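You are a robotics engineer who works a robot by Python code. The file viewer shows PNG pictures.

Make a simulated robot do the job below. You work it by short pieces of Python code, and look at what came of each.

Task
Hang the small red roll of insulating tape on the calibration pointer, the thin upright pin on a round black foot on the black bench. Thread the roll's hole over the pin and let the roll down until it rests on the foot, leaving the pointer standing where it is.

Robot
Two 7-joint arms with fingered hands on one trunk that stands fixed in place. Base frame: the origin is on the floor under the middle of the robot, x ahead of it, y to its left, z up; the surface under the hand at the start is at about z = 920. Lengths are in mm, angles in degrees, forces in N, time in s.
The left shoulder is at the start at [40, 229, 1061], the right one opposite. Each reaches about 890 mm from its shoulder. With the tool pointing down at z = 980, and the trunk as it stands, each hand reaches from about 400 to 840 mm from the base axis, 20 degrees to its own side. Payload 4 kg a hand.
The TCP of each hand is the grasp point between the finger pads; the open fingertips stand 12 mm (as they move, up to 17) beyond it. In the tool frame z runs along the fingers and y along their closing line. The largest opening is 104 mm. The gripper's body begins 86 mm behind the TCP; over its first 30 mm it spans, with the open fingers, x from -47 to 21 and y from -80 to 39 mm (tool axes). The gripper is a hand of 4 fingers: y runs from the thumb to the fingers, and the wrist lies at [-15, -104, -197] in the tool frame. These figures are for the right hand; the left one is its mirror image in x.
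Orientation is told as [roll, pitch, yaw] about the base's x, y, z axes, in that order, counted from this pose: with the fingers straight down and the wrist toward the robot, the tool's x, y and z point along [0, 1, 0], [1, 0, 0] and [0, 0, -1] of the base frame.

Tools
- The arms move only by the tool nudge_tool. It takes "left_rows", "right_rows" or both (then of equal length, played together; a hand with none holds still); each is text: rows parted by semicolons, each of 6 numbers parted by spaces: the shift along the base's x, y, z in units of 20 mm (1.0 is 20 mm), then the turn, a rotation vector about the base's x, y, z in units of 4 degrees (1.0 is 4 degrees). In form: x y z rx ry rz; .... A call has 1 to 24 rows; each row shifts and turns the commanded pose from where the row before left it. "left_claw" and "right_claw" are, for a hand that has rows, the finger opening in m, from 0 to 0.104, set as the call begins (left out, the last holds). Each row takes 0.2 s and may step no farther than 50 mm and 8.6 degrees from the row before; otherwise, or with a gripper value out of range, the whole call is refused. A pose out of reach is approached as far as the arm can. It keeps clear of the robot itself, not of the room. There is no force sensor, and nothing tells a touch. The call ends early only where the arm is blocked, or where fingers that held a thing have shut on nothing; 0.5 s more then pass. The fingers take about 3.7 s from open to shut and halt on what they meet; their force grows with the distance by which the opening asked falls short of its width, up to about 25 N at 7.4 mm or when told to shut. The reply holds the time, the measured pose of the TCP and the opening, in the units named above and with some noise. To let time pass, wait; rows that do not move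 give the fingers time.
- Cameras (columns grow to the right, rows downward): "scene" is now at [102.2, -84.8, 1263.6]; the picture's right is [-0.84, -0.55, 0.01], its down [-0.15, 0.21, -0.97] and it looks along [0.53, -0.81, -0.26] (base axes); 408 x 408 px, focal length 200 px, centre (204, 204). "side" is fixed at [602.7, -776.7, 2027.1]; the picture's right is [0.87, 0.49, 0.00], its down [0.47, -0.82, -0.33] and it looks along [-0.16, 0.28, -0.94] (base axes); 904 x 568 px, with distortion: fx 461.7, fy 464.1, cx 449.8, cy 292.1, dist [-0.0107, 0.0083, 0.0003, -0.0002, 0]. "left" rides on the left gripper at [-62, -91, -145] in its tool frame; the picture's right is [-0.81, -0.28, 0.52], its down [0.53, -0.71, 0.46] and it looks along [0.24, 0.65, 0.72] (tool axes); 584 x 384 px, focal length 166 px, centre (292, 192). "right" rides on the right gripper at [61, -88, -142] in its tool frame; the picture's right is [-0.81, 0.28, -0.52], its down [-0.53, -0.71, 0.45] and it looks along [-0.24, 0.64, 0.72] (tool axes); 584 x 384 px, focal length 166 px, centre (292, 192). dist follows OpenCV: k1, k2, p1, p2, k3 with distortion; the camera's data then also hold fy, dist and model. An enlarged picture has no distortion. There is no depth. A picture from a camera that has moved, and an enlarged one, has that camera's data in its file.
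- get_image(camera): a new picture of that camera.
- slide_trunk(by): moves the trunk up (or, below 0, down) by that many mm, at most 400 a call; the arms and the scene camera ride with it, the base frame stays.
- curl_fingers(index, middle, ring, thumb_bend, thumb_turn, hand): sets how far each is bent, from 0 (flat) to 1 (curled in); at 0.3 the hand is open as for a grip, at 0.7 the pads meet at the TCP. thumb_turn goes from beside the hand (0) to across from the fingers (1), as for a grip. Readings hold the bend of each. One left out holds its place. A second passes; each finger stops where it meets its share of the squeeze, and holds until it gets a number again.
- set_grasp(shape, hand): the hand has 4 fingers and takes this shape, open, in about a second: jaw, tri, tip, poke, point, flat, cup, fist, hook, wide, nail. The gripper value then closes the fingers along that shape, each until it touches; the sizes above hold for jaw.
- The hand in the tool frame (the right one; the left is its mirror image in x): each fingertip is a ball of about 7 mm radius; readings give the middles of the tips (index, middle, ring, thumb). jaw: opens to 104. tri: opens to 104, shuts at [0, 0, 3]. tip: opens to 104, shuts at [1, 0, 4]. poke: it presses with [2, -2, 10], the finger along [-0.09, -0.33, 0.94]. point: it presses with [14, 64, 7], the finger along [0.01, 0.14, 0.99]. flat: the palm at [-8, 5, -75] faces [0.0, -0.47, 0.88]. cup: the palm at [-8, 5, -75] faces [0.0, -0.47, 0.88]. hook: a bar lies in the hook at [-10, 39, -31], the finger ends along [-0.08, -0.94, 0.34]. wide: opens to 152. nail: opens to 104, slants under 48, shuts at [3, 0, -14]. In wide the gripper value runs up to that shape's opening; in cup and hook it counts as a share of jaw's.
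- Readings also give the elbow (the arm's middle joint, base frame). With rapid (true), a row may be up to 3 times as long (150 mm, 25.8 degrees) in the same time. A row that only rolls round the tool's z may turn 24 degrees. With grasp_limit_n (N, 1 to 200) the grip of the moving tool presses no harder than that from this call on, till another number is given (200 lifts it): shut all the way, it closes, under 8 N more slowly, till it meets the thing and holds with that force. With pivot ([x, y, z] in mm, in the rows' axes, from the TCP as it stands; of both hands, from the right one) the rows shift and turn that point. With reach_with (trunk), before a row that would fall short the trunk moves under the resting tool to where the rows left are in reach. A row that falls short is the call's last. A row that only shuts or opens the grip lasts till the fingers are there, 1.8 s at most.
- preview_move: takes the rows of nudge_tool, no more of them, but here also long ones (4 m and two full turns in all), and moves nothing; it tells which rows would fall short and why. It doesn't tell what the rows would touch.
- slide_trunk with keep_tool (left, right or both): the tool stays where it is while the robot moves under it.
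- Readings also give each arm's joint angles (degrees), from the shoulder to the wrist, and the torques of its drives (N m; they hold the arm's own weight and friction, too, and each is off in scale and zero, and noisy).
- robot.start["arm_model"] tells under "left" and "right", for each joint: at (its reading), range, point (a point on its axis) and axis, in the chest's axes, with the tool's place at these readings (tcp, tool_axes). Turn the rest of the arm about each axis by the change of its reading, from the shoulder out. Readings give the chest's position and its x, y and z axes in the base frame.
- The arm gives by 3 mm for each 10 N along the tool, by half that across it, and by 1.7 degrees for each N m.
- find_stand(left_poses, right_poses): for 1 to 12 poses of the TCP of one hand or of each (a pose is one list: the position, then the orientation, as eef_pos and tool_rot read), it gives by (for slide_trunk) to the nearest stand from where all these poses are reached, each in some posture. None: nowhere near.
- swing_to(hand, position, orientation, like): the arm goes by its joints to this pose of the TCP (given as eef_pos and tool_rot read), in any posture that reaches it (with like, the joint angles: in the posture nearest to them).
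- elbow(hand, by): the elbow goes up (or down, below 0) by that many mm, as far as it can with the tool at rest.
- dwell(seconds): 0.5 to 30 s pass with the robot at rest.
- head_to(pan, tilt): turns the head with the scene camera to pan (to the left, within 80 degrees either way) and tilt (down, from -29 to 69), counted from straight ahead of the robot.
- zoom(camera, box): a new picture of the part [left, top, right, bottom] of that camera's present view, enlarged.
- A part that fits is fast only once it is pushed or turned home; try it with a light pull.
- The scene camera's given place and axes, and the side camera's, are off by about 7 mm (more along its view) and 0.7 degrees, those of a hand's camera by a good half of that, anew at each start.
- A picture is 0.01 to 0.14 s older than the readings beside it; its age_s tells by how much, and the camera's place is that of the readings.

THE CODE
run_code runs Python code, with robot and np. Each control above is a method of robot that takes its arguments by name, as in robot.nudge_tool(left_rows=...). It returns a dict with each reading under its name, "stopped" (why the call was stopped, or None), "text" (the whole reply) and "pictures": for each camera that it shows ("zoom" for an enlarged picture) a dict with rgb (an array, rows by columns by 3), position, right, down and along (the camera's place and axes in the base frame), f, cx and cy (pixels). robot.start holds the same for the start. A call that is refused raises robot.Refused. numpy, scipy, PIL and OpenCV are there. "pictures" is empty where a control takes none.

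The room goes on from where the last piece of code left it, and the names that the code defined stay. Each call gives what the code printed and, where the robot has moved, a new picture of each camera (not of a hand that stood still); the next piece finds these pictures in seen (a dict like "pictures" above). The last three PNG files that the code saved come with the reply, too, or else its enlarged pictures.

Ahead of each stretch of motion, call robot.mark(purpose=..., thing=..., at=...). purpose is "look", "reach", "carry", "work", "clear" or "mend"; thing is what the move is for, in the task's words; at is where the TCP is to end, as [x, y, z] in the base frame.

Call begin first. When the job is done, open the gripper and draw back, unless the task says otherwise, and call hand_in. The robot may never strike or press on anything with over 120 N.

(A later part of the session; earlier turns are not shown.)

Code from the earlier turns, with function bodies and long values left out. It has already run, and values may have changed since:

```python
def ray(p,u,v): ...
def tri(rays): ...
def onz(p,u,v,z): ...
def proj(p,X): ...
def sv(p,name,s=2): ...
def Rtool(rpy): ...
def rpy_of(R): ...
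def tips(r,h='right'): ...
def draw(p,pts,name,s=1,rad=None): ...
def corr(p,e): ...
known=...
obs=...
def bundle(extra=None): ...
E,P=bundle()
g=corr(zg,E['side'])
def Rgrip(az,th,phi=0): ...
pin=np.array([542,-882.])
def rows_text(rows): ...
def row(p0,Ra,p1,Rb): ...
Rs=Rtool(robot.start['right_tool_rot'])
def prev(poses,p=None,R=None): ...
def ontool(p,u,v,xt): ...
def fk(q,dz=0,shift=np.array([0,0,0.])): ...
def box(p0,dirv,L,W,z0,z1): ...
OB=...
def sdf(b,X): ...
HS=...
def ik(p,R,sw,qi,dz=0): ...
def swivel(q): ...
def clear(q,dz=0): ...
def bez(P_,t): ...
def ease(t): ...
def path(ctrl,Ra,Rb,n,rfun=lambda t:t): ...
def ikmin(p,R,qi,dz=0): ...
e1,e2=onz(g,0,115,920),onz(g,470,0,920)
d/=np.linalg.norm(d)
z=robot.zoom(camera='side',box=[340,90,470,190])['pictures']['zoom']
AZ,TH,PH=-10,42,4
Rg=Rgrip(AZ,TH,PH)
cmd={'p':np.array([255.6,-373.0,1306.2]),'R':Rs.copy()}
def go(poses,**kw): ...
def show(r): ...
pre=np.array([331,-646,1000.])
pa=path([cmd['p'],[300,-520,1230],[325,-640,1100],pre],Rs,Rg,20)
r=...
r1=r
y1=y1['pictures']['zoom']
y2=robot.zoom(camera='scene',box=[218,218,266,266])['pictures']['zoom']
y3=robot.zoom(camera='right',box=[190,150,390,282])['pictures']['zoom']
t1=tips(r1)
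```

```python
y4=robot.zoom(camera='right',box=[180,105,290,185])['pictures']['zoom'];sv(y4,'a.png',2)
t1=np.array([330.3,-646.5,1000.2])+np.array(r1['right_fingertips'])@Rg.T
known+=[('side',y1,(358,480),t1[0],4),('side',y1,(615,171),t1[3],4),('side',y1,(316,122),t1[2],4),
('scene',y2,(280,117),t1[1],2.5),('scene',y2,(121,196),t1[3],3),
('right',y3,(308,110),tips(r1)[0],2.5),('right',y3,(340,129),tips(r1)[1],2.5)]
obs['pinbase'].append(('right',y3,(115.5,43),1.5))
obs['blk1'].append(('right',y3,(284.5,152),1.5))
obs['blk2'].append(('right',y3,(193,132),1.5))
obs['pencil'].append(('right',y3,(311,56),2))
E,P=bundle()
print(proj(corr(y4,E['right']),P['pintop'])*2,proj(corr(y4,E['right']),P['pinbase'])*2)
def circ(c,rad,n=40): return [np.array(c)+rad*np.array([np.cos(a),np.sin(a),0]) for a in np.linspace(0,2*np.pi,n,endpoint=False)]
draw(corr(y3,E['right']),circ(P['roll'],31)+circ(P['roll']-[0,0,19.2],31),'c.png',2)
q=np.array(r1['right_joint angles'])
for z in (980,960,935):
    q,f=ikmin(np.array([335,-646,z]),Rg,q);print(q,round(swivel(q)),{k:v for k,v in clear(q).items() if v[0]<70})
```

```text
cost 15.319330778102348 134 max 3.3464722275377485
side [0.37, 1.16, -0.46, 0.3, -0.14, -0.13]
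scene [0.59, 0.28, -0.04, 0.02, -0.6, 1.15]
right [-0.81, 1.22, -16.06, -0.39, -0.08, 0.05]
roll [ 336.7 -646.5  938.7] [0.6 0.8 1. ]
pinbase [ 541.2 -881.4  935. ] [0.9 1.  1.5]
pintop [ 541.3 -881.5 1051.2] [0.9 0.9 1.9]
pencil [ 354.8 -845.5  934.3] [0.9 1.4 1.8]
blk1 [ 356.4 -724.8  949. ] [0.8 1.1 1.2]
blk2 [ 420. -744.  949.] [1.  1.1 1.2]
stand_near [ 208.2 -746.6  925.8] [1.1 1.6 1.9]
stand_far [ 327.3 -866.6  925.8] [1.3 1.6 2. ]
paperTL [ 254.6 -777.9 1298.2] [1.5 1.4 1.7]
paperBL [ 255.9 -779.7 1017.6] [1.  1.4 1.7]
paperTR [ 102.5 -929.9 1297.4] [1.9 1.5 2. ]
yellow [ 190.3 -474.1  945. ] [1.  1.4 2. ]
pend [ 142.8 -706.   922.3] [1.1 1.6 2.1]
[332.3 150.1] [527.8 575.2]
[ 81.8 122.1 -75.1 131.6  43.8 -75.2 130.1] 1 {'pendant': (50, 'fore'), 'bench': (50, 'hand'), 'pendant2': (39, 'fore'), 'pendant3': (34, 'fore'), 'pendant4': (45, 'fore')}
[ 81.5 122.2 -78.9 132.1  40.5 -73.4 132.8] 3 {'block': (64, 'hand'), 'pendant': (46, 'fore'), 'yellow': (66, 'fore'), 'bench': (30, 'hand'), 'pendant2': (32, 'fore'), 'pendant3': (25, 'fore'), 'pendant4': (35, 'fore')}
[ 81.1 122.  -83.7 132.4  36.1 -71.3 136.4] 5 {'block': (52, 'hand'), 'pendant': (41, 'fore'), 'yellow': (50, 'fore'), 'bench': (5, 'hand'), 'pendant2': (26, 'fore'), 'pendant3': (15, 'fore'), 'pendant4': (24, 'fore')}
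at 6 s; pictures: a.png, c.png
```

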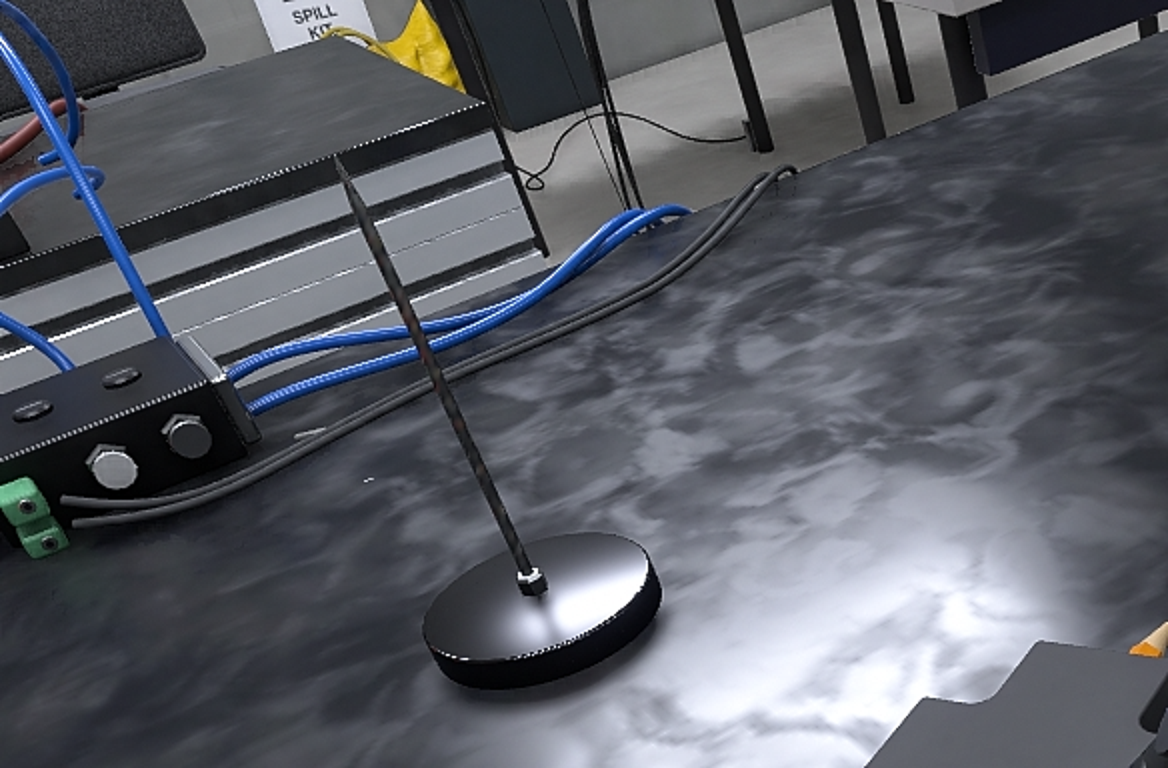

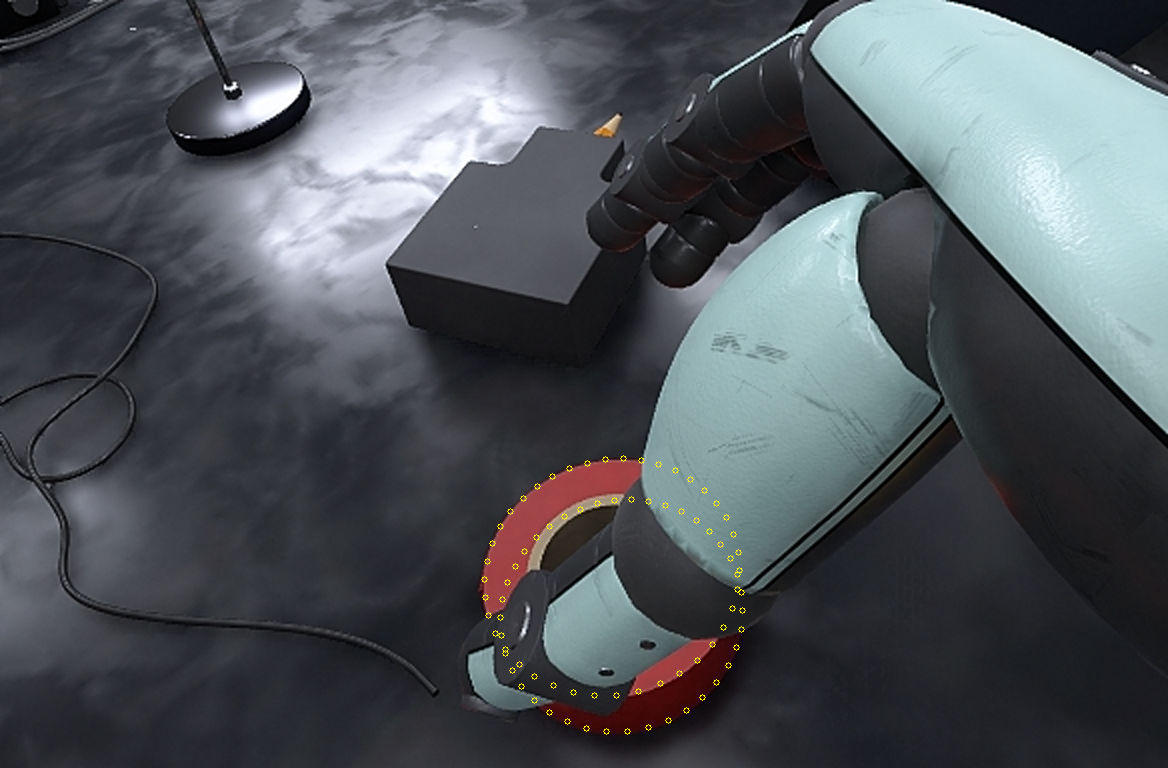

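```python
obs['pintop'].append(('right',y4,(167.5,77),2.5)); obs['pinbase'][-1]=('right',y4,(264.5,288),2.5)
gp=np.array([335.0,-645.8,935.2])
robot.mark(purpose='reach',thing='small red roll of insulating tape',at=gp.tolist())
r=go(path([cmd['p'],gp+[0,0,30],gp],Rg,Rg,7),right_claw=0.078);show(r);r2=r
y5=robot.zoom(camera='side',box=[335,315,430,377])['pictures']['zoom']
y6=robot.zoom(camera='scene',box=[216,228,266,278])['pictures']['zoom']
y7=robot.zoom(camera='right',box=[230,160,400,280])['pictures']['zoom']
t2=tips(r2);print(t2)
sv(y5,'a.png',1);sv(y6,'b.png',2);sv(y7,'c.png',2)
```

```text
stopped None t 8.1 cmd [ 335.  -645.8  935.2] [  42.   -4. -100.]
  right_eef_pos [332.9, -646.5, 935.5]
  right_tool_rot [42.2, -4.1, -99.8]
  right_finger_gap 76.9
  right_shape tri
  right_bend [0.4, 0.4, 0.95, 0.41, 0.99]
  right_fingertips [[8.2, 45.7, 4.0], [-8.9, 46.6, 4.5], [-24.7, -7.0, -55.0], [0.4, -46.8, 3.0]]
  right_joint angles [79.9, 122.7, -83.5, 132.6, 35.7, -70.1, 137.0]
  right_joint torques [-1.14, 2.01, 8.25, -0.28, -0.61, 0.17, 0.04]
  right_elbow [-115.8, -535.1, 1093.4]
  right joints allow a turn about the tool's z of [60.0, -360.0]
  trunk travel left (down, up) [-266.0, 241.0]
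  chest position [14.1, 0.9, 1061.3]
  chest axes [[0.9999, 0.0, -0.0132], [0.0, 1.0, 0.0], [0.0132, 0.0, 0.9999]]
  swivel 6 fk [ 332.7 -646.4  933.9] {'block': (53, 'hand'), 'pendant': (42, 'fore'), 'yellow': (50, 'wrist'), 'bench': (4, 'hand'), 'pendant2': (26, 'fore'), 'pendant3': (15, 'fore'), 'pendant4': (23, 'fore')}
[[ 333.8 -692.7  941.3]
 [ 321.4 -692.4  929.5]
 [ 279.9 -628.5  959.1]
 [ 343.1 -601.   930.2]]
at 8 s; pictures: scene, right, side, a.png, b.png, c.png
```

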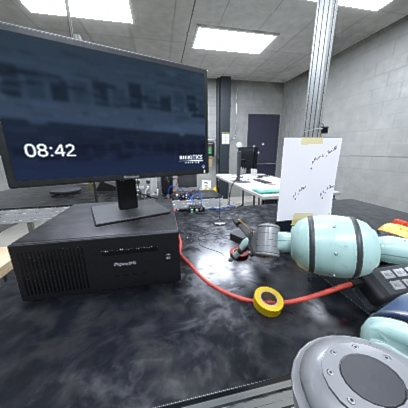

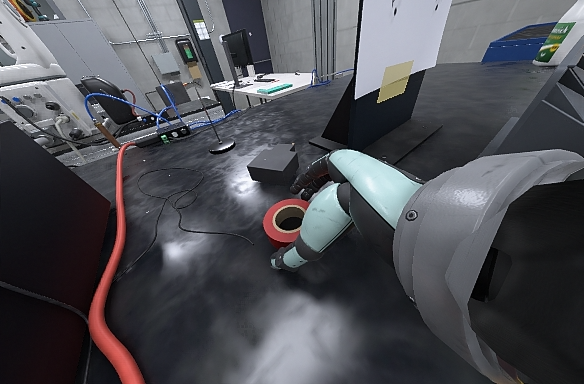

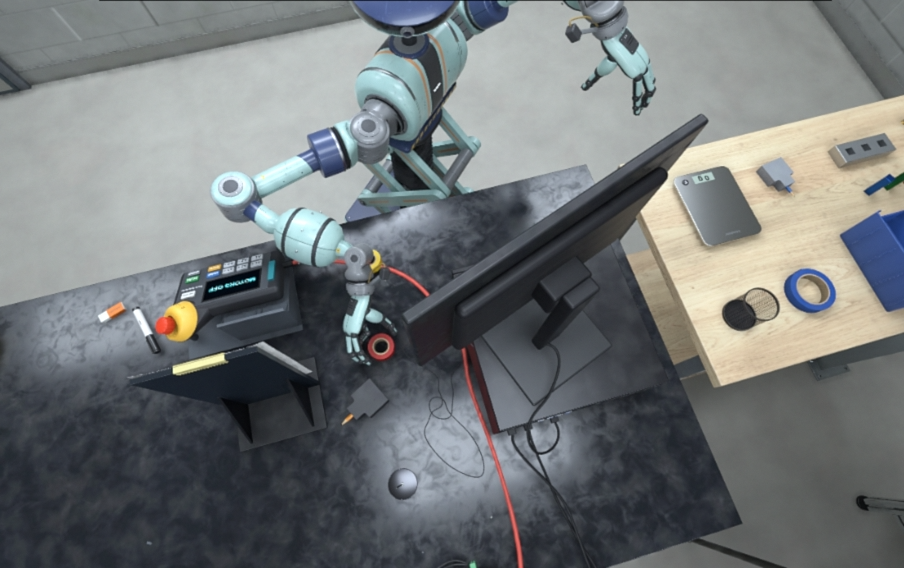

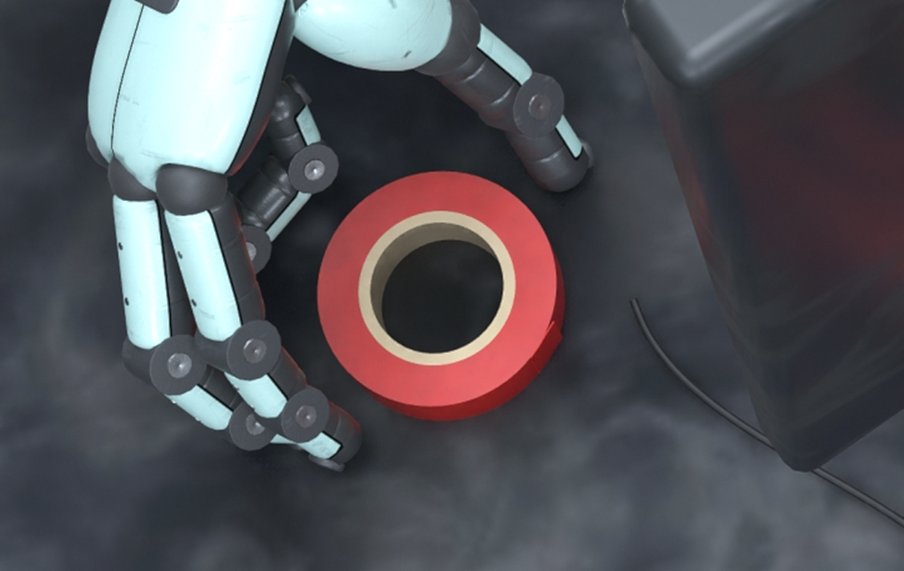

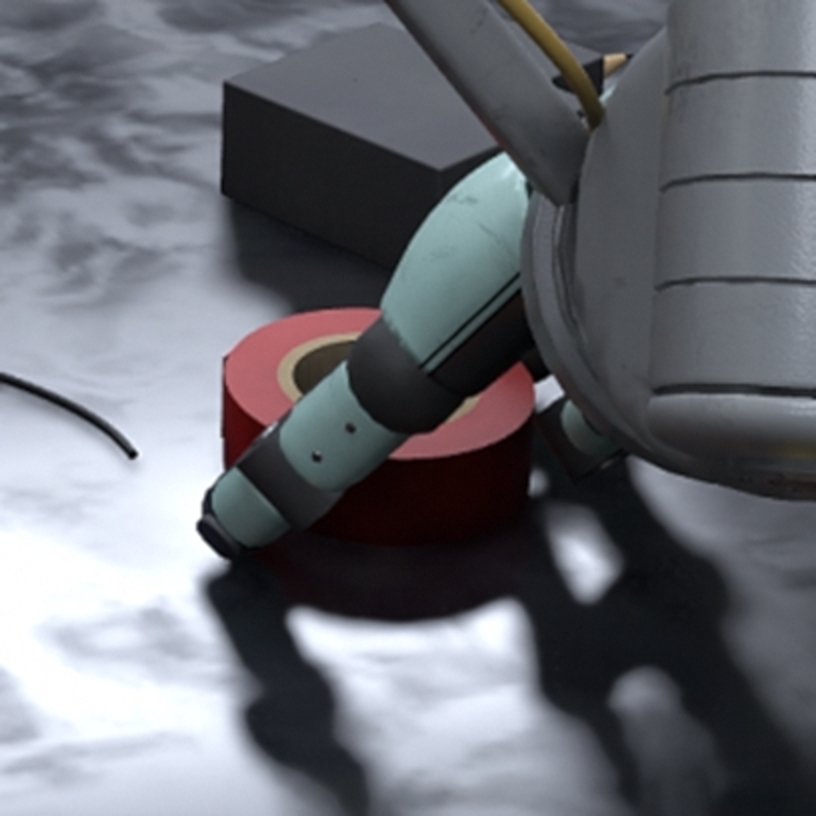

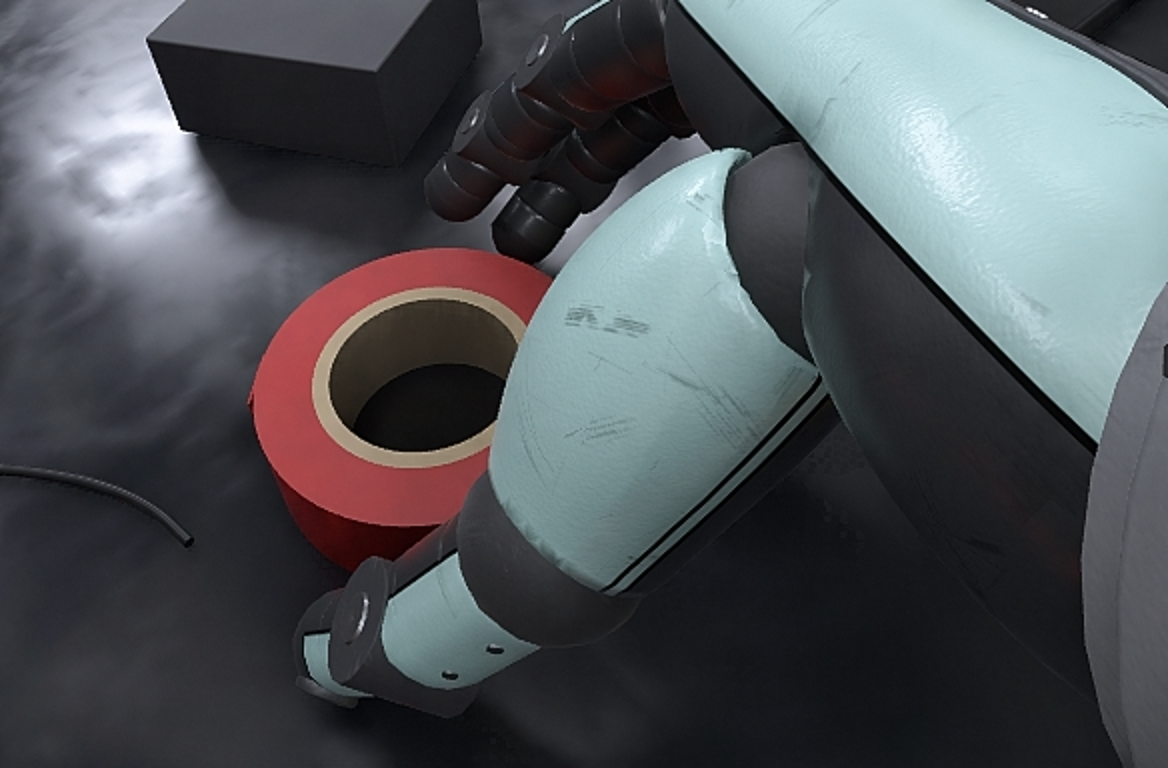

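```python
a5,a6,a7=corr(y5,E['side']),corr(y6,E['scene']),corr(y7,E['right'])
th_=tri([ray(a5,558,162),ray(a6,126,254.5)]);ix=tri([ray(a5,335,437),ray(a7,228.5,95)]);rc=tri([ray(a5,437,288),ray(a6,190,190)])
print(th_,ix,rc)
hh=np.array([np.cos(np.radians(AZ)),np.sin(np.radians(AZ)),0]);ll=np.cross([0,0,1],hh)
for X in (th_[0],ix[0],*t2): print(np.array([(X-P['roll'])@hh,(X-P['roll'])@ll,X[2]]))
```

```text
(array([ 343.4, -601.2,  930. ]), [0.5, 0.5]) (array([ 336. , -692.4,  941.5]), [0.7, 0.7]) (array([ 336.6, -646.5,  938.9]), [0.1, 0.1])
[ -1.2  45.8 930. ]
[  7.3 -45.3 941.5]
[  5.2 -46.  941.3]
[ -7.1 -47.8 929.5]
[-59.    7.9 959.1]
[ -1.6  45.9 930.2]
at 8 s; pictures: none, as the robot has not moved
```

```python
gp=cmd['p']+[0.8,0,-1.7]
r=go([(gp,Rg)]*7,right_claw=0.0,grasp_limit_n=10);show(r);r3=r
y5=robot.zoom(camera='side',box=[335,315,430,377])['pictures']['zoom']
y6=robot.zoom(camera='scene',box=[216,228,266,278])['pictures']['zoom']
y7=robot.zoom(camera='right',box=[230,160,400,280])['pictures']['zoom']
print(tips(r3))
sv(y5,'a.png',1);sv(y6,'b.png',2);sv(y7,'c.png',2)
```

```text
stopped None t 10.0 cmd [ 335.8 -645.8  933.5] [  42.   -4. -100.]
  right_eef_pos [334.6, -647.4, 935.5]
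  right_tool_rot [42.0, -4.3, -99.9]
  right_finger_gap 55.1
  right_shape tri
  right_bend [0.49, 0.48, 0.98, 0.49, 0.99]
  right_fingertips [[9.0, 33.9, 3.9], [-7.8, 35.2, 3.8], [-26.0, -7.1, -59.8], [1.2, -35.7, 3.0]]
  right_joint angles [79.8, 122.2, -83.4, 132.3, 35.7, -70.5, 137.1]
  right_joint torques [-1.75, 1.71, 6.63, 0.4, 0.02, 0.16, 0.02]
  right_elbow [-115.3, -535.9, 1091.4]
  right joints allow a turn about the tool's z of [60.0, -360.0]
  trunk travel left (down, up) [-266.0, 241.0]
  chest position [13.9, 1.1, 1061.3]
  chest axes [[0.9999, 0.0, -0.013], [0.0, 1.0, -0.0002], [0.013, 0.0002, 0.9999]]
  swivel 6 fk [ 334.6 -647.1  933.5] {'block': (51, 'hand'), 'pendant': (41, 'fore'), 'yellow': (50, 'wrist'), 'bench': (4, 'hand'), 'pendant2': (26, 'fore'), 'pendant3': (15, 'fore'), 'pendant4': (24, 'fore')}
[[ 338.  -682.1  941.2]
 [ 325.3 -682.   930.1]
 [ 277.7 -628.2  961.9]
 [ 343.6 -612.9  931.4]]
at 10 s; pictures: scene, right, side, a.png, b.png, c.png
```

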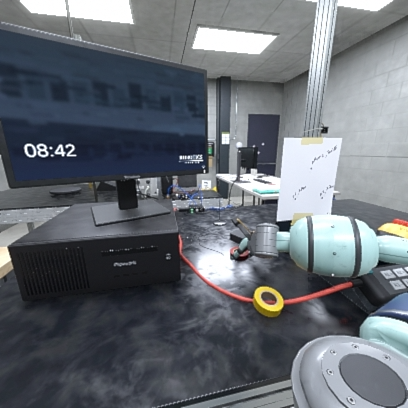

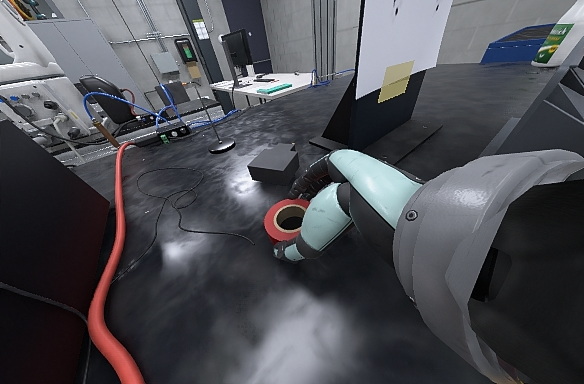

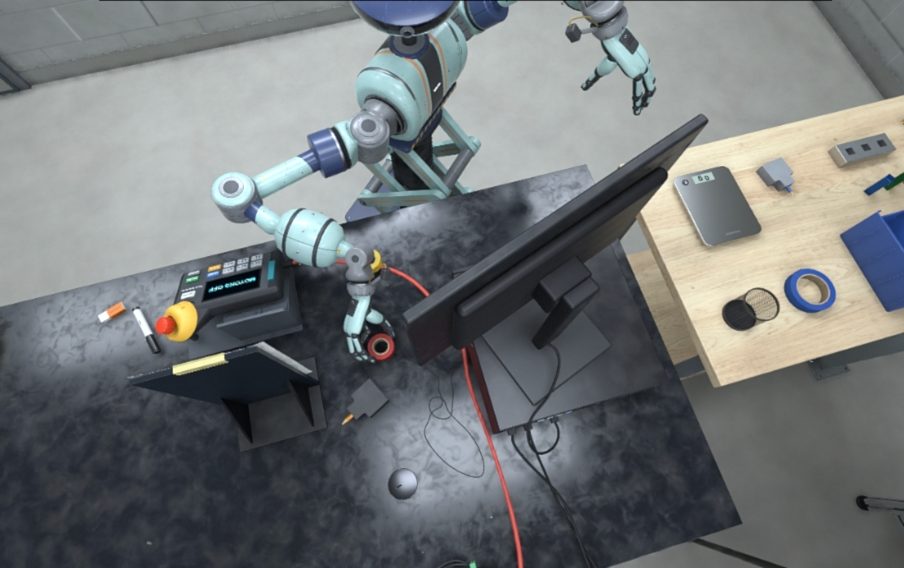

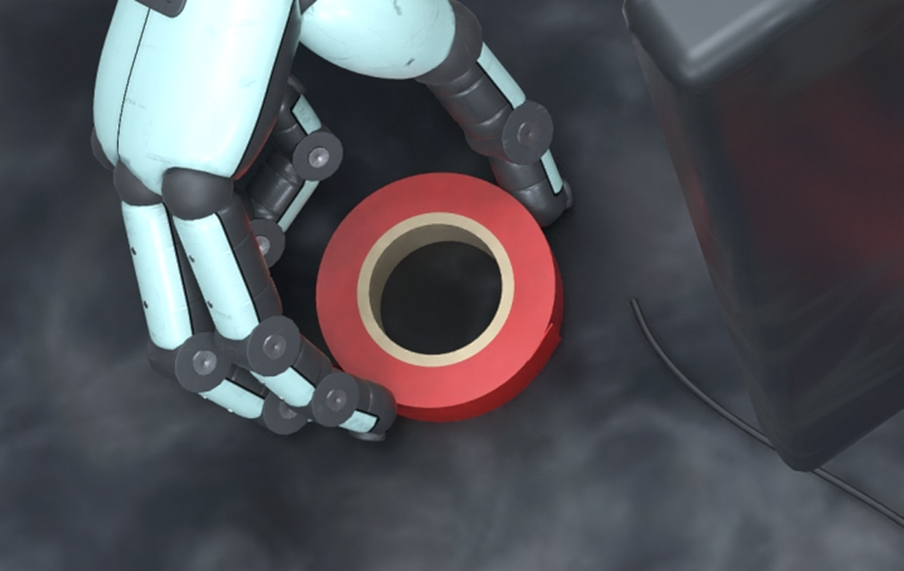

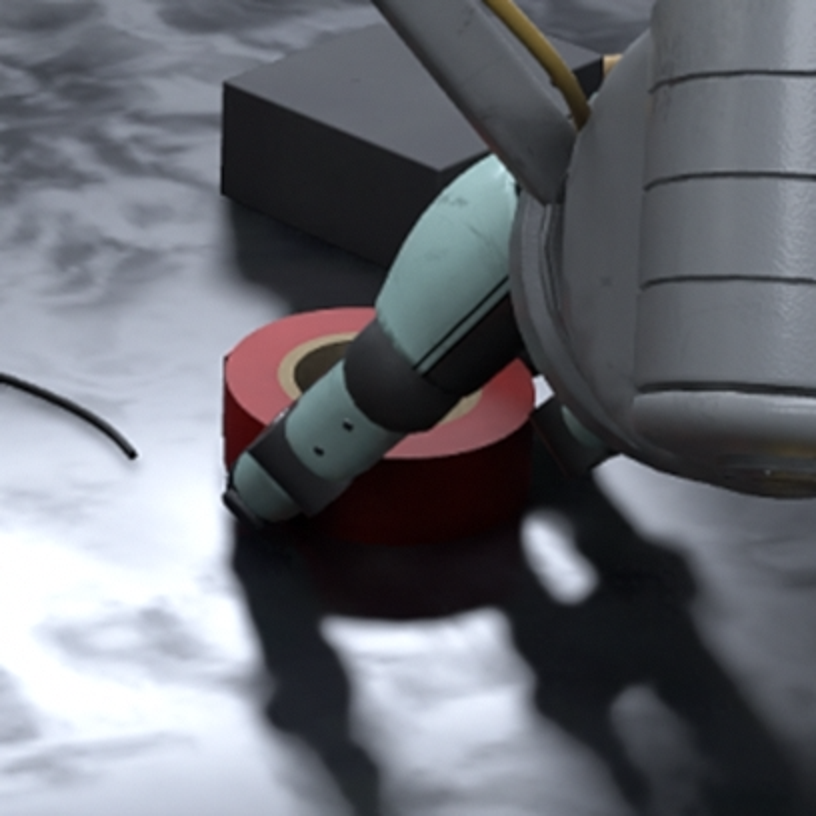

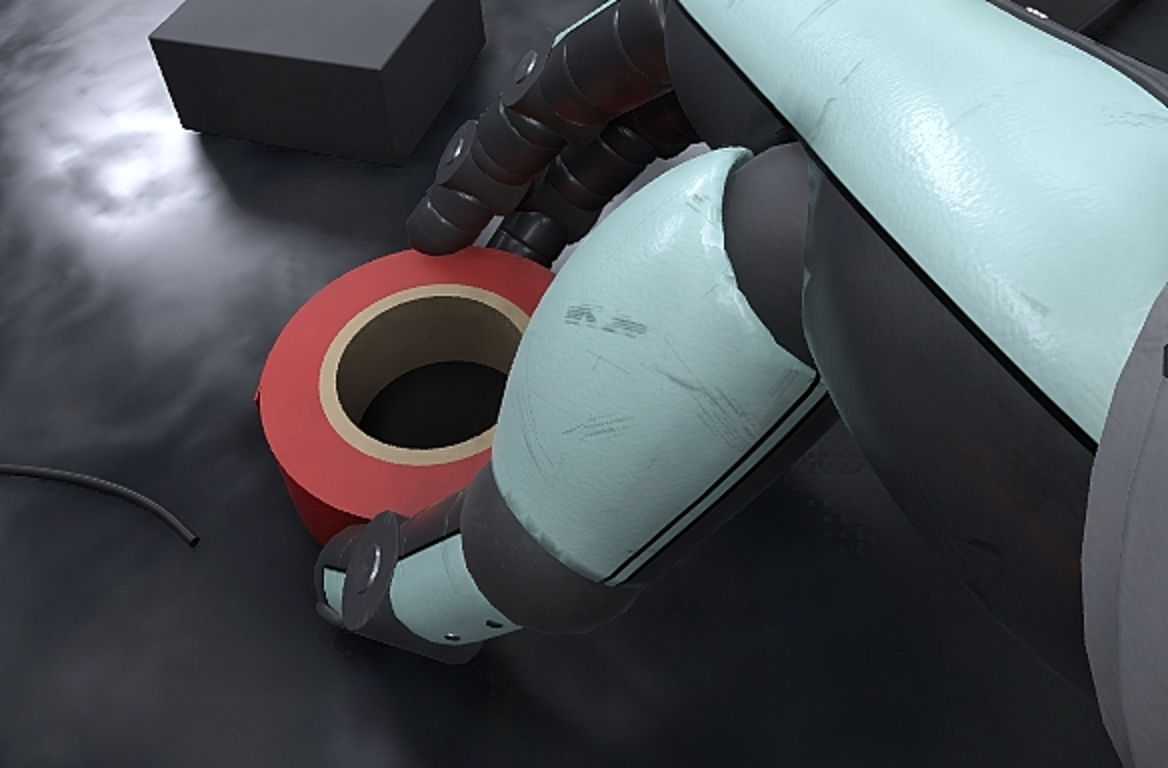

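```python
top=np.array([540.5,-881,1080.])
p0=cmd['p'].copy();lift=p0+[0,0,60]
for dz in (0,60):
    q=np.array(r3['right_joint angles'])
    q,f=ikmin(lift,Rg,q,dz)
    pc=path([lift,[385,-735,1010],[455,-835,1095],top],Rg,Rg,16)
    print('dz',dz)
    for p,R in pc+[(top-[0,0,k],Rg) for k in (45,90,135)]:
        q,f=ikmin(p,R,q,dz);print(p,q,round(np.linalg.norm(f[:3]),1),round(np.linalg.norm(p[:2]-pin)),{k:v for k,v in clear(q,dz).items() if v[0]<50})
print(prev([(lift,Rg)]+pc+[(top-[0,0,135],Rg)],cmd['p'],cmd['R'])['text'])
u=np.array([0.61,-0.79,0])
for k in (3,6,10): print(k,prev([(lift,Rg),(top+u*k,Rg)],cmd['p'],cmd['R'])['text'].split('\n')[0])
```

```text
dz 0
[ 340.2 -653.6  995.1] [ 80.9 121.1 -71.8 129.3  46.2 -75.6 127.9] 0.0 305 {'pendant2': (41, 'fore'), 'pendant3': (40, 'fore')}
[ 346.7 -665.1  998. ] [ 80.8 119.9 -71.4 126.6  46.5 -74.8 126.4] 0.0 292 {'pendant': (43, 'fore'), 'pendant2': (37, 'fore'), 'pendant3': (40, 'fore'), 'pendant4': (49, 'elbow')}
[ 355.3 -679.8 1002.6] [ 80.5 118.3 -70.7 122.9  46.9 -73.8 124.4] 0.0 275 {'pendant': (36, 'fore'), 'pendant2': (33, 'fore'), 'pendant3': (41, 'fore'), 'pendant4': (41, 'elbow')}
[ 365.9 -697.1 1009.1] [ 80.3 116.2 -69.7 118.4  47.6 -72.9 121.8] 0.0 255 {'pendant': (30, 'fore'), 'pendant2': (30, 'fore'), 'pendant3': (43, 'fore'), 'pendant4': (33, 'elbow')}
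[ 378.3 -716.5 1017.3] [ 80.1 113.5 -68.3 113.2  48.3 -72.1 118.6] 0.0 233 {'pendant': (26, 'fore'), 'pendant2': (31, 'fore'), 'pendant3': (46, 'fore'), 'pendant4': (23, 'elbow')}
[ 392.4 -737.2 1027.1] [ 79.9 110.3 -66.6 107.2  48.9 -71.5 114.9] 0.0 208 {'paper': (45, 'hand'), 'pendant': (26, 'fore'), 'pendant2': (35, 'fore'), 'pendant3': (37, 'elbow'), 'pendant4': (13, 'elbow')}
[ 407.9 -758.5 1037.7] [ 79.9 106.6 -64.5 100.5  49.2 -71.2 110.7] 0.0 182 {'paper': (46, 'hand'), 'pendant': (30, 'fore'), 'pendant2': (40, 'fore'), 'pendant3': (19, 'elbow'), 'pendant4': (6, 'elbow')}
[ 424.5 -779.6 1048.6] [ 80.2 102.3 -62.3  93.3  49.1 -71.1 106. ] 0.0 156 {'pendant': (34, 'fore'), 'pendant2': (30, 'elbow'), 'pendant3': (1, 'elbow'), 'pendant4': (3, 'elbow')}
[ 441.9 -799.9 1058.8] [ 81.   97.5 -60.   85.6  48.2 -71.  101.1] 0.0 129 {'monitor': (42, 'cam'), 'pendant': (35, 'elbow'), 'pendant2': (12, 'elbow'), 'pendant3': (-8, 'elbow'), 'pendant4': (3, 'elbow')}
[ 459.6 -818.6 1067.6] [ 82.5  92.4 -58.   77.7  46.7 -70.8  96.1] 0.0 104 {'monitor': (28, 'cam'), 'paper': (45, 'fore'), 'pendant': (25, 'elbow'), 'pendant2': (6, 'elbow'), 'pendant3': (1, 'elbow'), 'pendant4': (13, 'elbow')}
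[ 477.  -835.3 1074.4] [ 84.7  87.3 -56.4  69.6  44.5 -70.2  91.2] 0.0 80 {'monitor': (22, 'cam'), 'paper': (35, 'fore'), 'pendant': (29, 'elbow'), 'pendant2': (19, 'elbow'), 'pendant3': (23, 'elbow'), 'pendant4': (34, 'elbow')}
[ 493.7 -849.6 1078.9] [ 87.5  82.2 -55.5  61.5  42.2 -69.   86.7] 0.0 58 {'monitor': (23, 'cam'), 'paper': (31, 'fore'), 'pendant': (43, 'elbow'), 'pendant2': (41, 'elbow'), 'pendant3': (47, 'elbow')}
[ 509.  -861.2 1081.3] [ 90.4  77.5 -55.1  53.6  40.  -67.2  82.7] 0.0 39 {'monitor': (28, 'cam'), 'paper': (34, 'fore')}
[ 522.4 -870.3 1081.7] [ 93.3  73.3 -55.   46.1  38.1 -65.   79.4] 0.0 23 {'monitor': (33, 'cam'), 'paper': (39, 'fore')}
[ 533.1 -876.8 1081.1] [ 95.9  69.6 -55.1  39.2  36.7 -62.6  76.6] 0.0 10 {'monitor': (33, 'wrist'), 'paper': (47, 'fore')}
[ 540.5 -881.  1080. ] [ 98.   66.8 -55.3  33.5  35.7 -60.5  74.4] 0.0 2 {'monitor': (33, 'wrist')}
[ 540.5 -881.  1035. ] [ 88.6  71.1 -56.1  40.2  39.8 -57.8  80.8] 0.0 2 {'monitor': (39, 'wrist'), 'paper': (44, 'fore'), 'yellow': (47, 'elbow')}
[ 540.5 -881.   990. ] [ 80.7  73.7 -57.5  43.9  42.7 -53.7  86.7] 0.0 2 {'monitor': (48, 'cam'), 'paper': (38, 'fore'), 'yellow': (32, 'elbow')}
[ 540.5 -881.   945. ] [ 73.8  75.  -59.1  45.5  44.5 -48.9  92.2] 0.0 2 {'paper': (36, 'fore'), 'block': (42, 'fore'), 'yellow': (22, 'elbow'), 'bench': (15, 'hand')}
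dz 60
[ 340.2 -653.6  995.1] [ 79.8 121.2 -82.9 130.6  36.4 -70.1 136.3] 0.0 305 {}
[ 346.7 -665.1  998. ] [ 79.7 120.2 -82.3 127.9  37.2 -69.2 134.8] 0.0 292 {}
[ 355.3 -679.8 1002.6] [ 79.7 118.7 -81.3 124.4  38.3 -68.  132.8] 0.0 275 {}
[ 365.9 -697.1 1009.1] [ 79.7 116.8 -80.1 120.   39.7 -66.9 130.1] 0.0 255 {'pendant': (47, 'fore'), 'pendant2': (49, 'fore')}
[ 378.3 -716.5 1017.3] [ 79.6 114.5 -78.6 115.   41.4 -65.8 126.9] 0.0 233 {'pendant': (44, 'fore')}
[ 392.4 -737.2 1027.1] [ 79.7 111.6 -76.8 109.3  43.1 -64.9 123.1] 0.0 208 {'paper': (45, 'hand'), 'pendant': (44, 'fore')}
[ 407.9 -758.5 1037.7] [ 79.9 108.3 -74.9 102.9  44.6 -64.2 118.8] 0.0 182 {'paper': (46, 'hand'), 'pendant': (49, 'fore')}
[ 424.5 -779.6 1048.6] [ 80.3 104.6 -72.9  96.   45.9 -63.7 114.3] 0.0 156 {}
[ 441.9 -799.9 1058.8] [ 80.9 100.4 -71.   88.8  46.7 -63.2 109.6] 0.0 129 {'monitor': (42, 'cam'), 'pendant3': (43, 'elbow')}
[ 459.6 -818.6 1067.6] [ 81.9  96.  -69.2  81.3  47.  -62.8 104.8] 0.0 104 {'monitor': (28, 'cam'), 'paper': (46, 'fore'), 'pendant': (49, 'elbow'), 'pendant2': (39, 'elbow'), 'pendant3': (39, 'elbow')}
[ 477.  -835.3 1074.4] [ 83.1  91.4 -67.7  73.7  46.8 -62.1 100.3] 0.0 80 {'monitor': (22, 'cam'), 'paper': (34, 'fore'), 'pendant': (42, 'elbow'), 'pendant2': (36, 'elbow'), 'pendant3': (44, 'elbow')}
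[ 493.7 -849.6 1078.9] [ 84.6  86.9 -66.6  66.2  46.2 -61.2  96.1] 0.0 58 {'monitor': (23, 'cam'), 'paper': (28, 'fore'), 'pendant': (45, 'elbow'), 'pendant2': (44, 'elbow')}
[ 509.  -861.2 1081.3] [ 86.3  82.6 -65.9  58.9  45.6 -59.9  92.3] 0.0 39 {'monitor': (28, 'cam'), 'paper': (27, 'fore')}
[ 522.4 -870.3 1081.7] [ 87.9  78.7 -65.5  52.1  45.  -58.3  89. ] 0.0 23 {'monitor': (33, 'cam'), 'paper': (31, 'fore')}
[ 533.1 -876.8 1081.1] [ 89.3  75.4 -65.2  46.3  44.6 -56.7  86.3] 0.0 10 {'monitor': (35, 'wrist'), 'paper': (36, 'fore')}
[ 540.5 -881.  1080. ] [ 90.3  72.9 -65.1  41.8  44.3 -55.4  84.3] 0.0 2 {'monitor': (33, 'wrist'), 'paper': (41, 'fore')}
[ 540.5 -881.  1035. ] [ 83.4  75.  -66.8  44.6  46.4 -50.9  90.1] 0.0 2 {'monitor': (41, 'wrist'), 'paper': (36, 'fore')}
[ 540.5 -881.   990. ] [ 77.2  75.8 -68.7  45.6  47.5 -46.   95.6] 0.0 2 {'monitor': (48, 'cam'), 'paper': (35, 'fore')}
[ 540.5 -881.   945. ] [ 71.6  75.2 -70.5  44.6  47.8 -40.8 100.6] 0.0 2 {'paper': (35, 'fore'), 'bench': (15, 'hand')}
every row is in reach
right fingertips at the last pose, as now bent (base frame): [[542.0, -917.0, 950.0], [529.0, -916.0, 939.0], [483.0, -863.0, 972.0], [548.0, -847.0, 941.0]]
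3 every row is in reach
6 every row is in reach
10 right hand would fall short: row 2 (row 2: the arm is stretched; short by 3.0 mm and 0.0 degrees; the last pose is in reach with the trunk moved by 50.0 mm; with reach_with the robot looks for a place from which the rows are in reach)
at 10 s; pictures: scene, side
```

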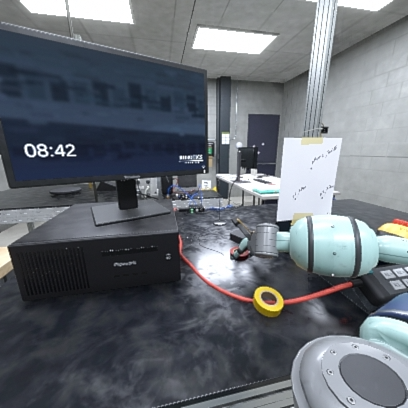

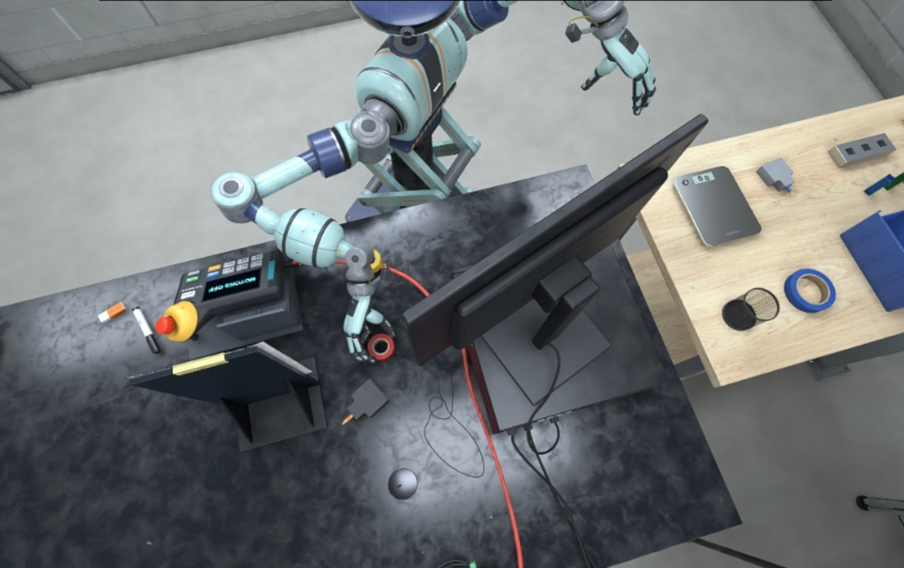

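```python
robot.mark(purpose='carry',thing='small red roll of insulating tape',at=(cmd['p']+[0,0,75]).tolist())
r=robot.slide_trunk(by=75);cmd['p']=cmd['p']+[0,0,75];show(r);r4=r
y5=robot.zoom(camera='side',box=[320,305,415,367])['pictures']['zoom']
y6=robot.zoom(camera='scene',box=[216,228,266,278])['pictures']['zoom']
y7=robot.zoom(camera='right',box=[230,160,400,280])['pictures']['zoom']
sv(y5,'a.png',1);sv(y6,'b.png',2);sv(y7,'c.png',2)
```

```text
stopped None t 11.4 cmd [ 335.8 -645.8 1008.5] [  42.   -4. -100.]
  right_eef_pos [336.7, -646.5, 1006.8]
  right_tool_rot [41.8, -4.0, -99.9]
  right_finger_gap 54.4
  right_shape tri
  right_bend [0.5, 0.49, 1.0, 0.5, 1.0]
  right_fingertips [[9.0, 33.9, 3.9], [-8.4, 35.1, 2.6], [-25.0, -4.9, -65.8], [-0.4, -36.4, 3.4]]
  right_joint angles [80.7, 122.2, -84.2, 132.4, 35.6, -70.7, 136.8]
  right_joint torques [-0.32, 2.19, 8.43, 0.04, -0.73, 0.14, 0.09]
  right_elbow [-113.8, -538.3, 1165.9]
  trunk travel left (down, up) [-341.0, 166.0]
  chest position [15.4, -0.6, 1135.2]
  chest axes [[0.9999, 0.0, -0.0135], [0.0, 1.0, 0.0002], [0.0135, -0.0002, 0.9999]]
  swivel 6 fk [ 334.  -646.4 1005.4] {'pendant': (74, 'fore'), 'bench': (76, 'hand'), 'pendant2': (68, 'fore'), 'pendant3': (70, 'fore')}
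at 11 s; pictures: scene, right, left, side, a.png, b.png, c.png
```

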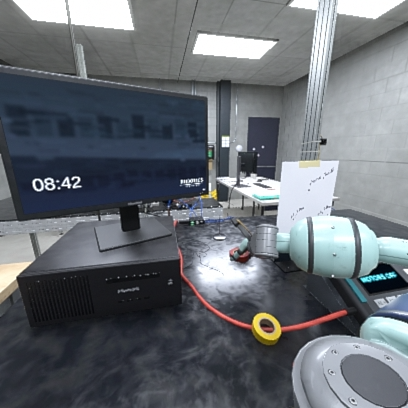

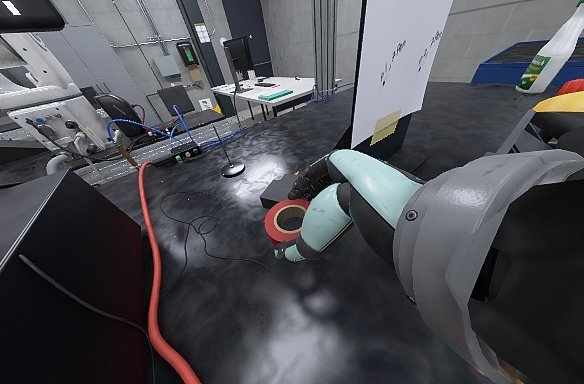

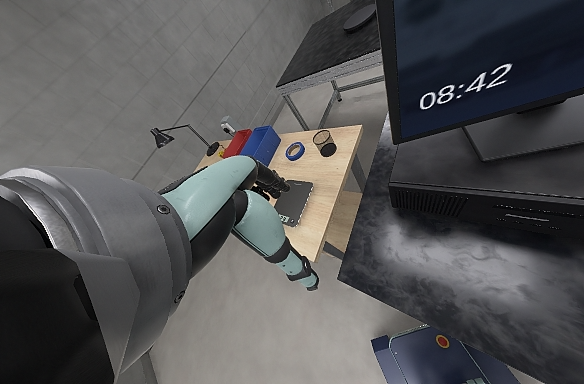

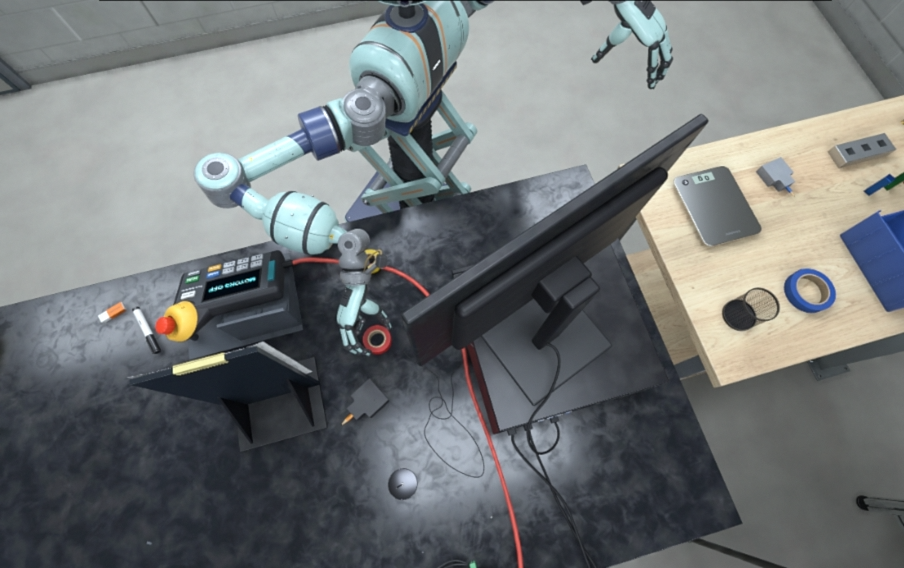

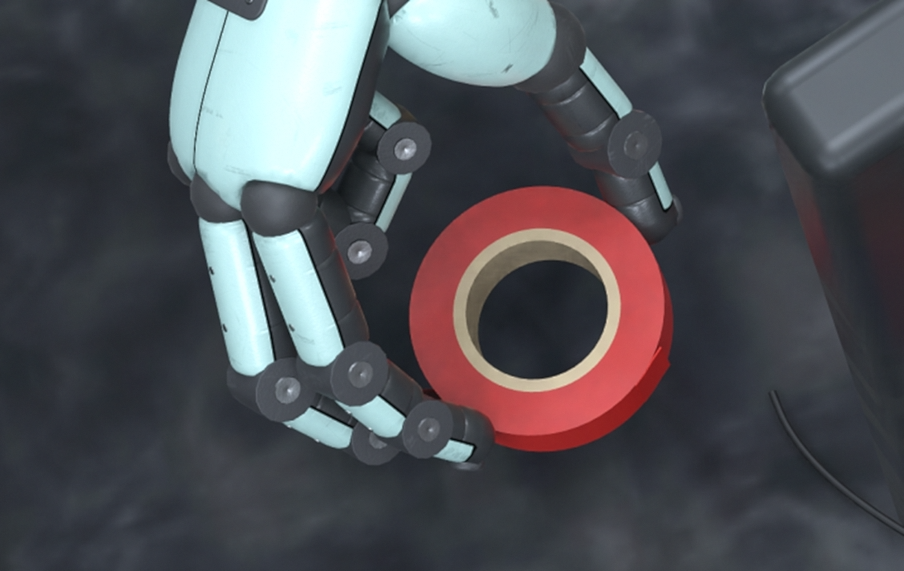

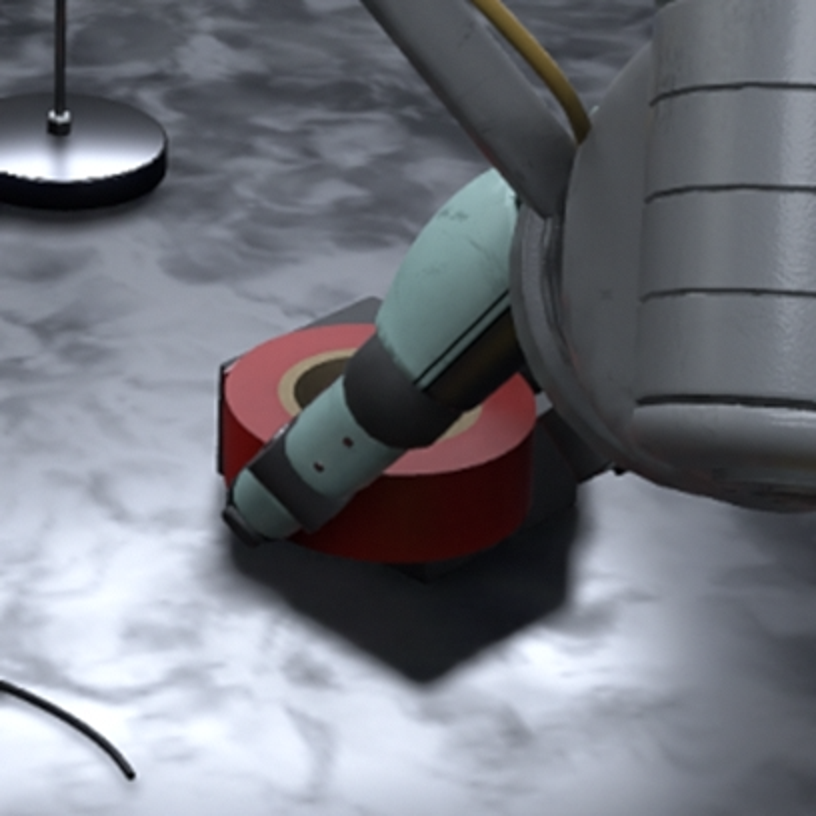

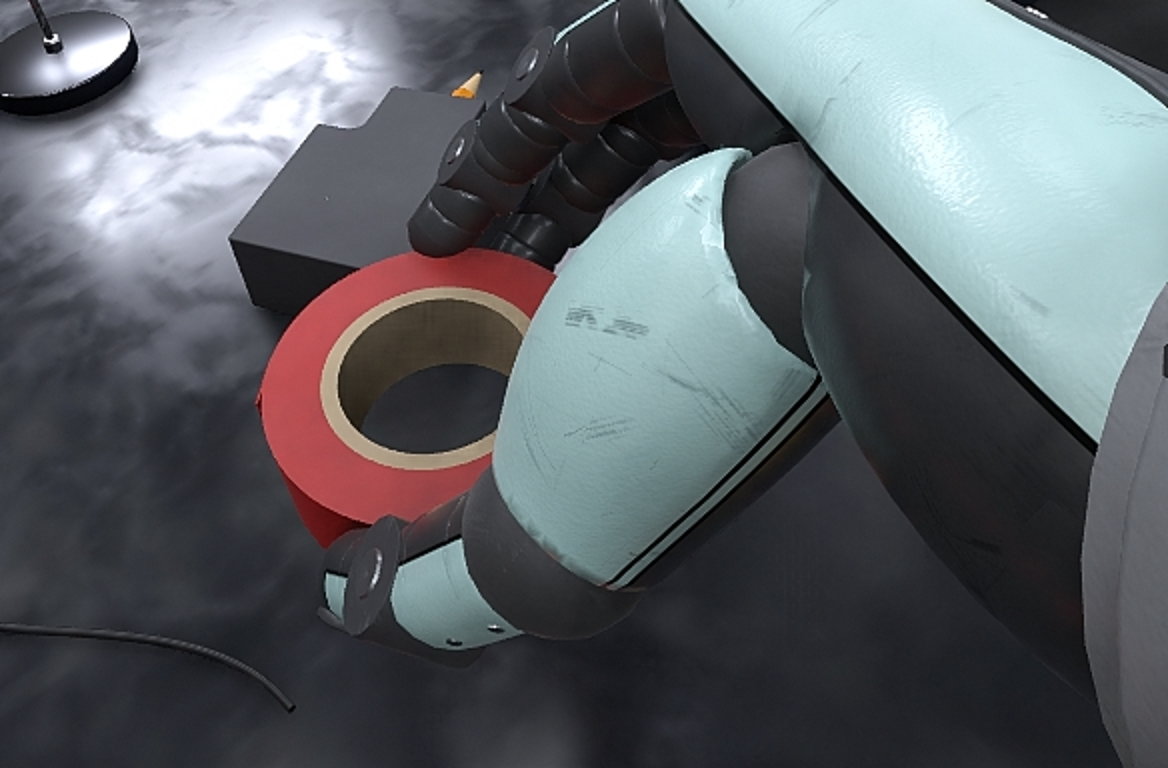

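```python
a5,a6,a7=corr(y5,E['side']),corr(y6,E['scene']),corr(y7,E['right'])
rc=tri([ray(a5,537,310),ray(a6,190,198.5)]);print(rc,rc[0]-cmd['p'])
dz=74
top=np.array([540.5,-880.5,1082.])
best=[]
for az in (-10,-7):
  Rt_=Rgrip(az,TH,PH)
  for c1,c2 in (([385,-735,1010],[455,-835,1095]),([385,-745,1005],[455,-850,1092]),([400,-760,1000],[465,-860,1088]),([410,-775,985],[470,-860,1090])):
    pc=path([cmd['p'],c1,c2,top],Rg,Rt_,16)
    q=np.array(r4['right_joint angles']);m={}
    pm=99
    for p,R in pc:
        q,f=ikmin(p,R,q,dz)
        for k,v in clear(q,dz).items():
            if v[0]<m.get(k,(50,))[0]: m[k]=v
        pm=min(pm,np.hypot(max(0,np.linalg.norm(p[:2]-pin)-52),max(0,p[2]-17-1051)))
    print(az,c1,c2,m,round(pm))
```

```text
(array([ 336.8, -645.2, 1010.7]), [0.3, 0.3]) [1.  0.6 2.2]
-10 [385, -735, 1010] [455, -835, 1095] {'paper': (27, 'fore'), 'monitor': (22, 'cam'), 'pendant2': (45, 'elbow')} 14
-10 [385, -745, 1005] [455, -850, 1092] {'paper': (24, 'fore'), 'pendant': (47, 'fore'), 'monitor': (27, 'cam'), 'pendant2': (45, 'elbow')} 11
-10 [400, -760, 1000] [465, -860, 1088] {'pendant': (45, 'fore'), 'paper': (22, 'fore'), 'monitor': (28, 'cam'), 'pendant2': (45, 'elbow')} 9
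-10 [410, -775, 985] [470, -860, 1090] {'pendant': (41, 'fore'), 'pendant2': (44, 'elbow'), 'paper': (23, 'fore'), 'monitor': (28, 'cam'), 'pendant3': (49, 'elbow')} 8
-7 [385, -735, 1010] [455, -835, 1095] {'paper': (21, 'fore'), 'monitor': (27, 'cam'), 'pendant2': (45, 'elbow')} 14
-7 [385, -745, 1005] [455, -850, 1092] {'paper': (19, 'fore'), 'pendant': (46, 'fore'), 'monitor': (32, 'cam'), 'pendant2': (45, 'elbow')} 11
-7 [400, -760, 1000] [465, -860, 1088] {'pendant': (44, 'fore'), 'paper': (18, 'fore'), 'monitor': (32, 'cam'), 'pendant2': (46, 'elbow')} 9
-7 [410, -775, 985] [470, -860, 1090] {'pendant': (40, 'fore'), 'pendant2': (45, 'elbow'), 'paper': (18, 'fore'), 'monitor': (32, 'cam')} 8
at 11 s; pictures: none, as the robot has not moved
```

```python
top=np.array([540.5,-881.5,1082.])
robot.mark(purpose='carry',thing='small red roll of insulating tape',at=[540.5,-881.5,947])
pc=path([cmd['p'],[385,-740,1012],[455,-843,1097],top],Rg,Rg,18)
r=go(pc);show(r);r5=r
y5=robot.zoom(camera='side',box=[345,455,440,517])['pictures']['zoom']
y6=robot.zoom(camera='scene',box=[195,190,255,250])['pictures']['zoom']
y7=robot.zoom(camera='right',box=[200,160,410,310])['pictures']['zoom']
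sv(y5,'a.png',1);sv(y6,'b.png',2);sv(y7,'c.png',2)
```

```text
stopped None t 15.5 cmd [ 540.5 -881.5 1082. ] [  42.   -4. -100.]
  right_eef_pos [538.8, -884.5, 1079.0]
  right_tool_rot [41.8, -4.1, -99.8]
  right_finger_gap 54.4
  right_shape tri
  right_bend [0.5, 0.49, 1.0, 0.49, 1.0]
  right_fingertips [[9.0, 33.9, 3.9], [-9.5, 34.6, 3.8], [-25.0, -4.5, -65.9], [-0.1, -36.0, 2.6]]
  right_joint angles [86.8, 73.9, -63.7, 42.6, 45.0, -53.9, 85.2]
  right_joint torques [10.2, 0.16, 5.57, 3.09, -0.38, 0.85, 0.18]
  right_elbow [161.1, -552.7, 1141.5]
  right joints allow a turn about the tool's z of [10.0, -40.0]
  trunk travel left (down, up) [-341.0, 166.0]
  chest position [15.6, -0.6, 1135.2]
  chest axes [[0.9999, 0.0, -0.0137], [0.0, 1.0, 0.0001], [0.0137, -0.0001, 0.9999]]
  swivel -22 fk [ 537.  -883.9 1077.7] {'monitor': (38, 'wrist'), 'paper': (36, 'fore')}
at 16 s; pictures: scene, right, side, a.png, b.png, c.png
```

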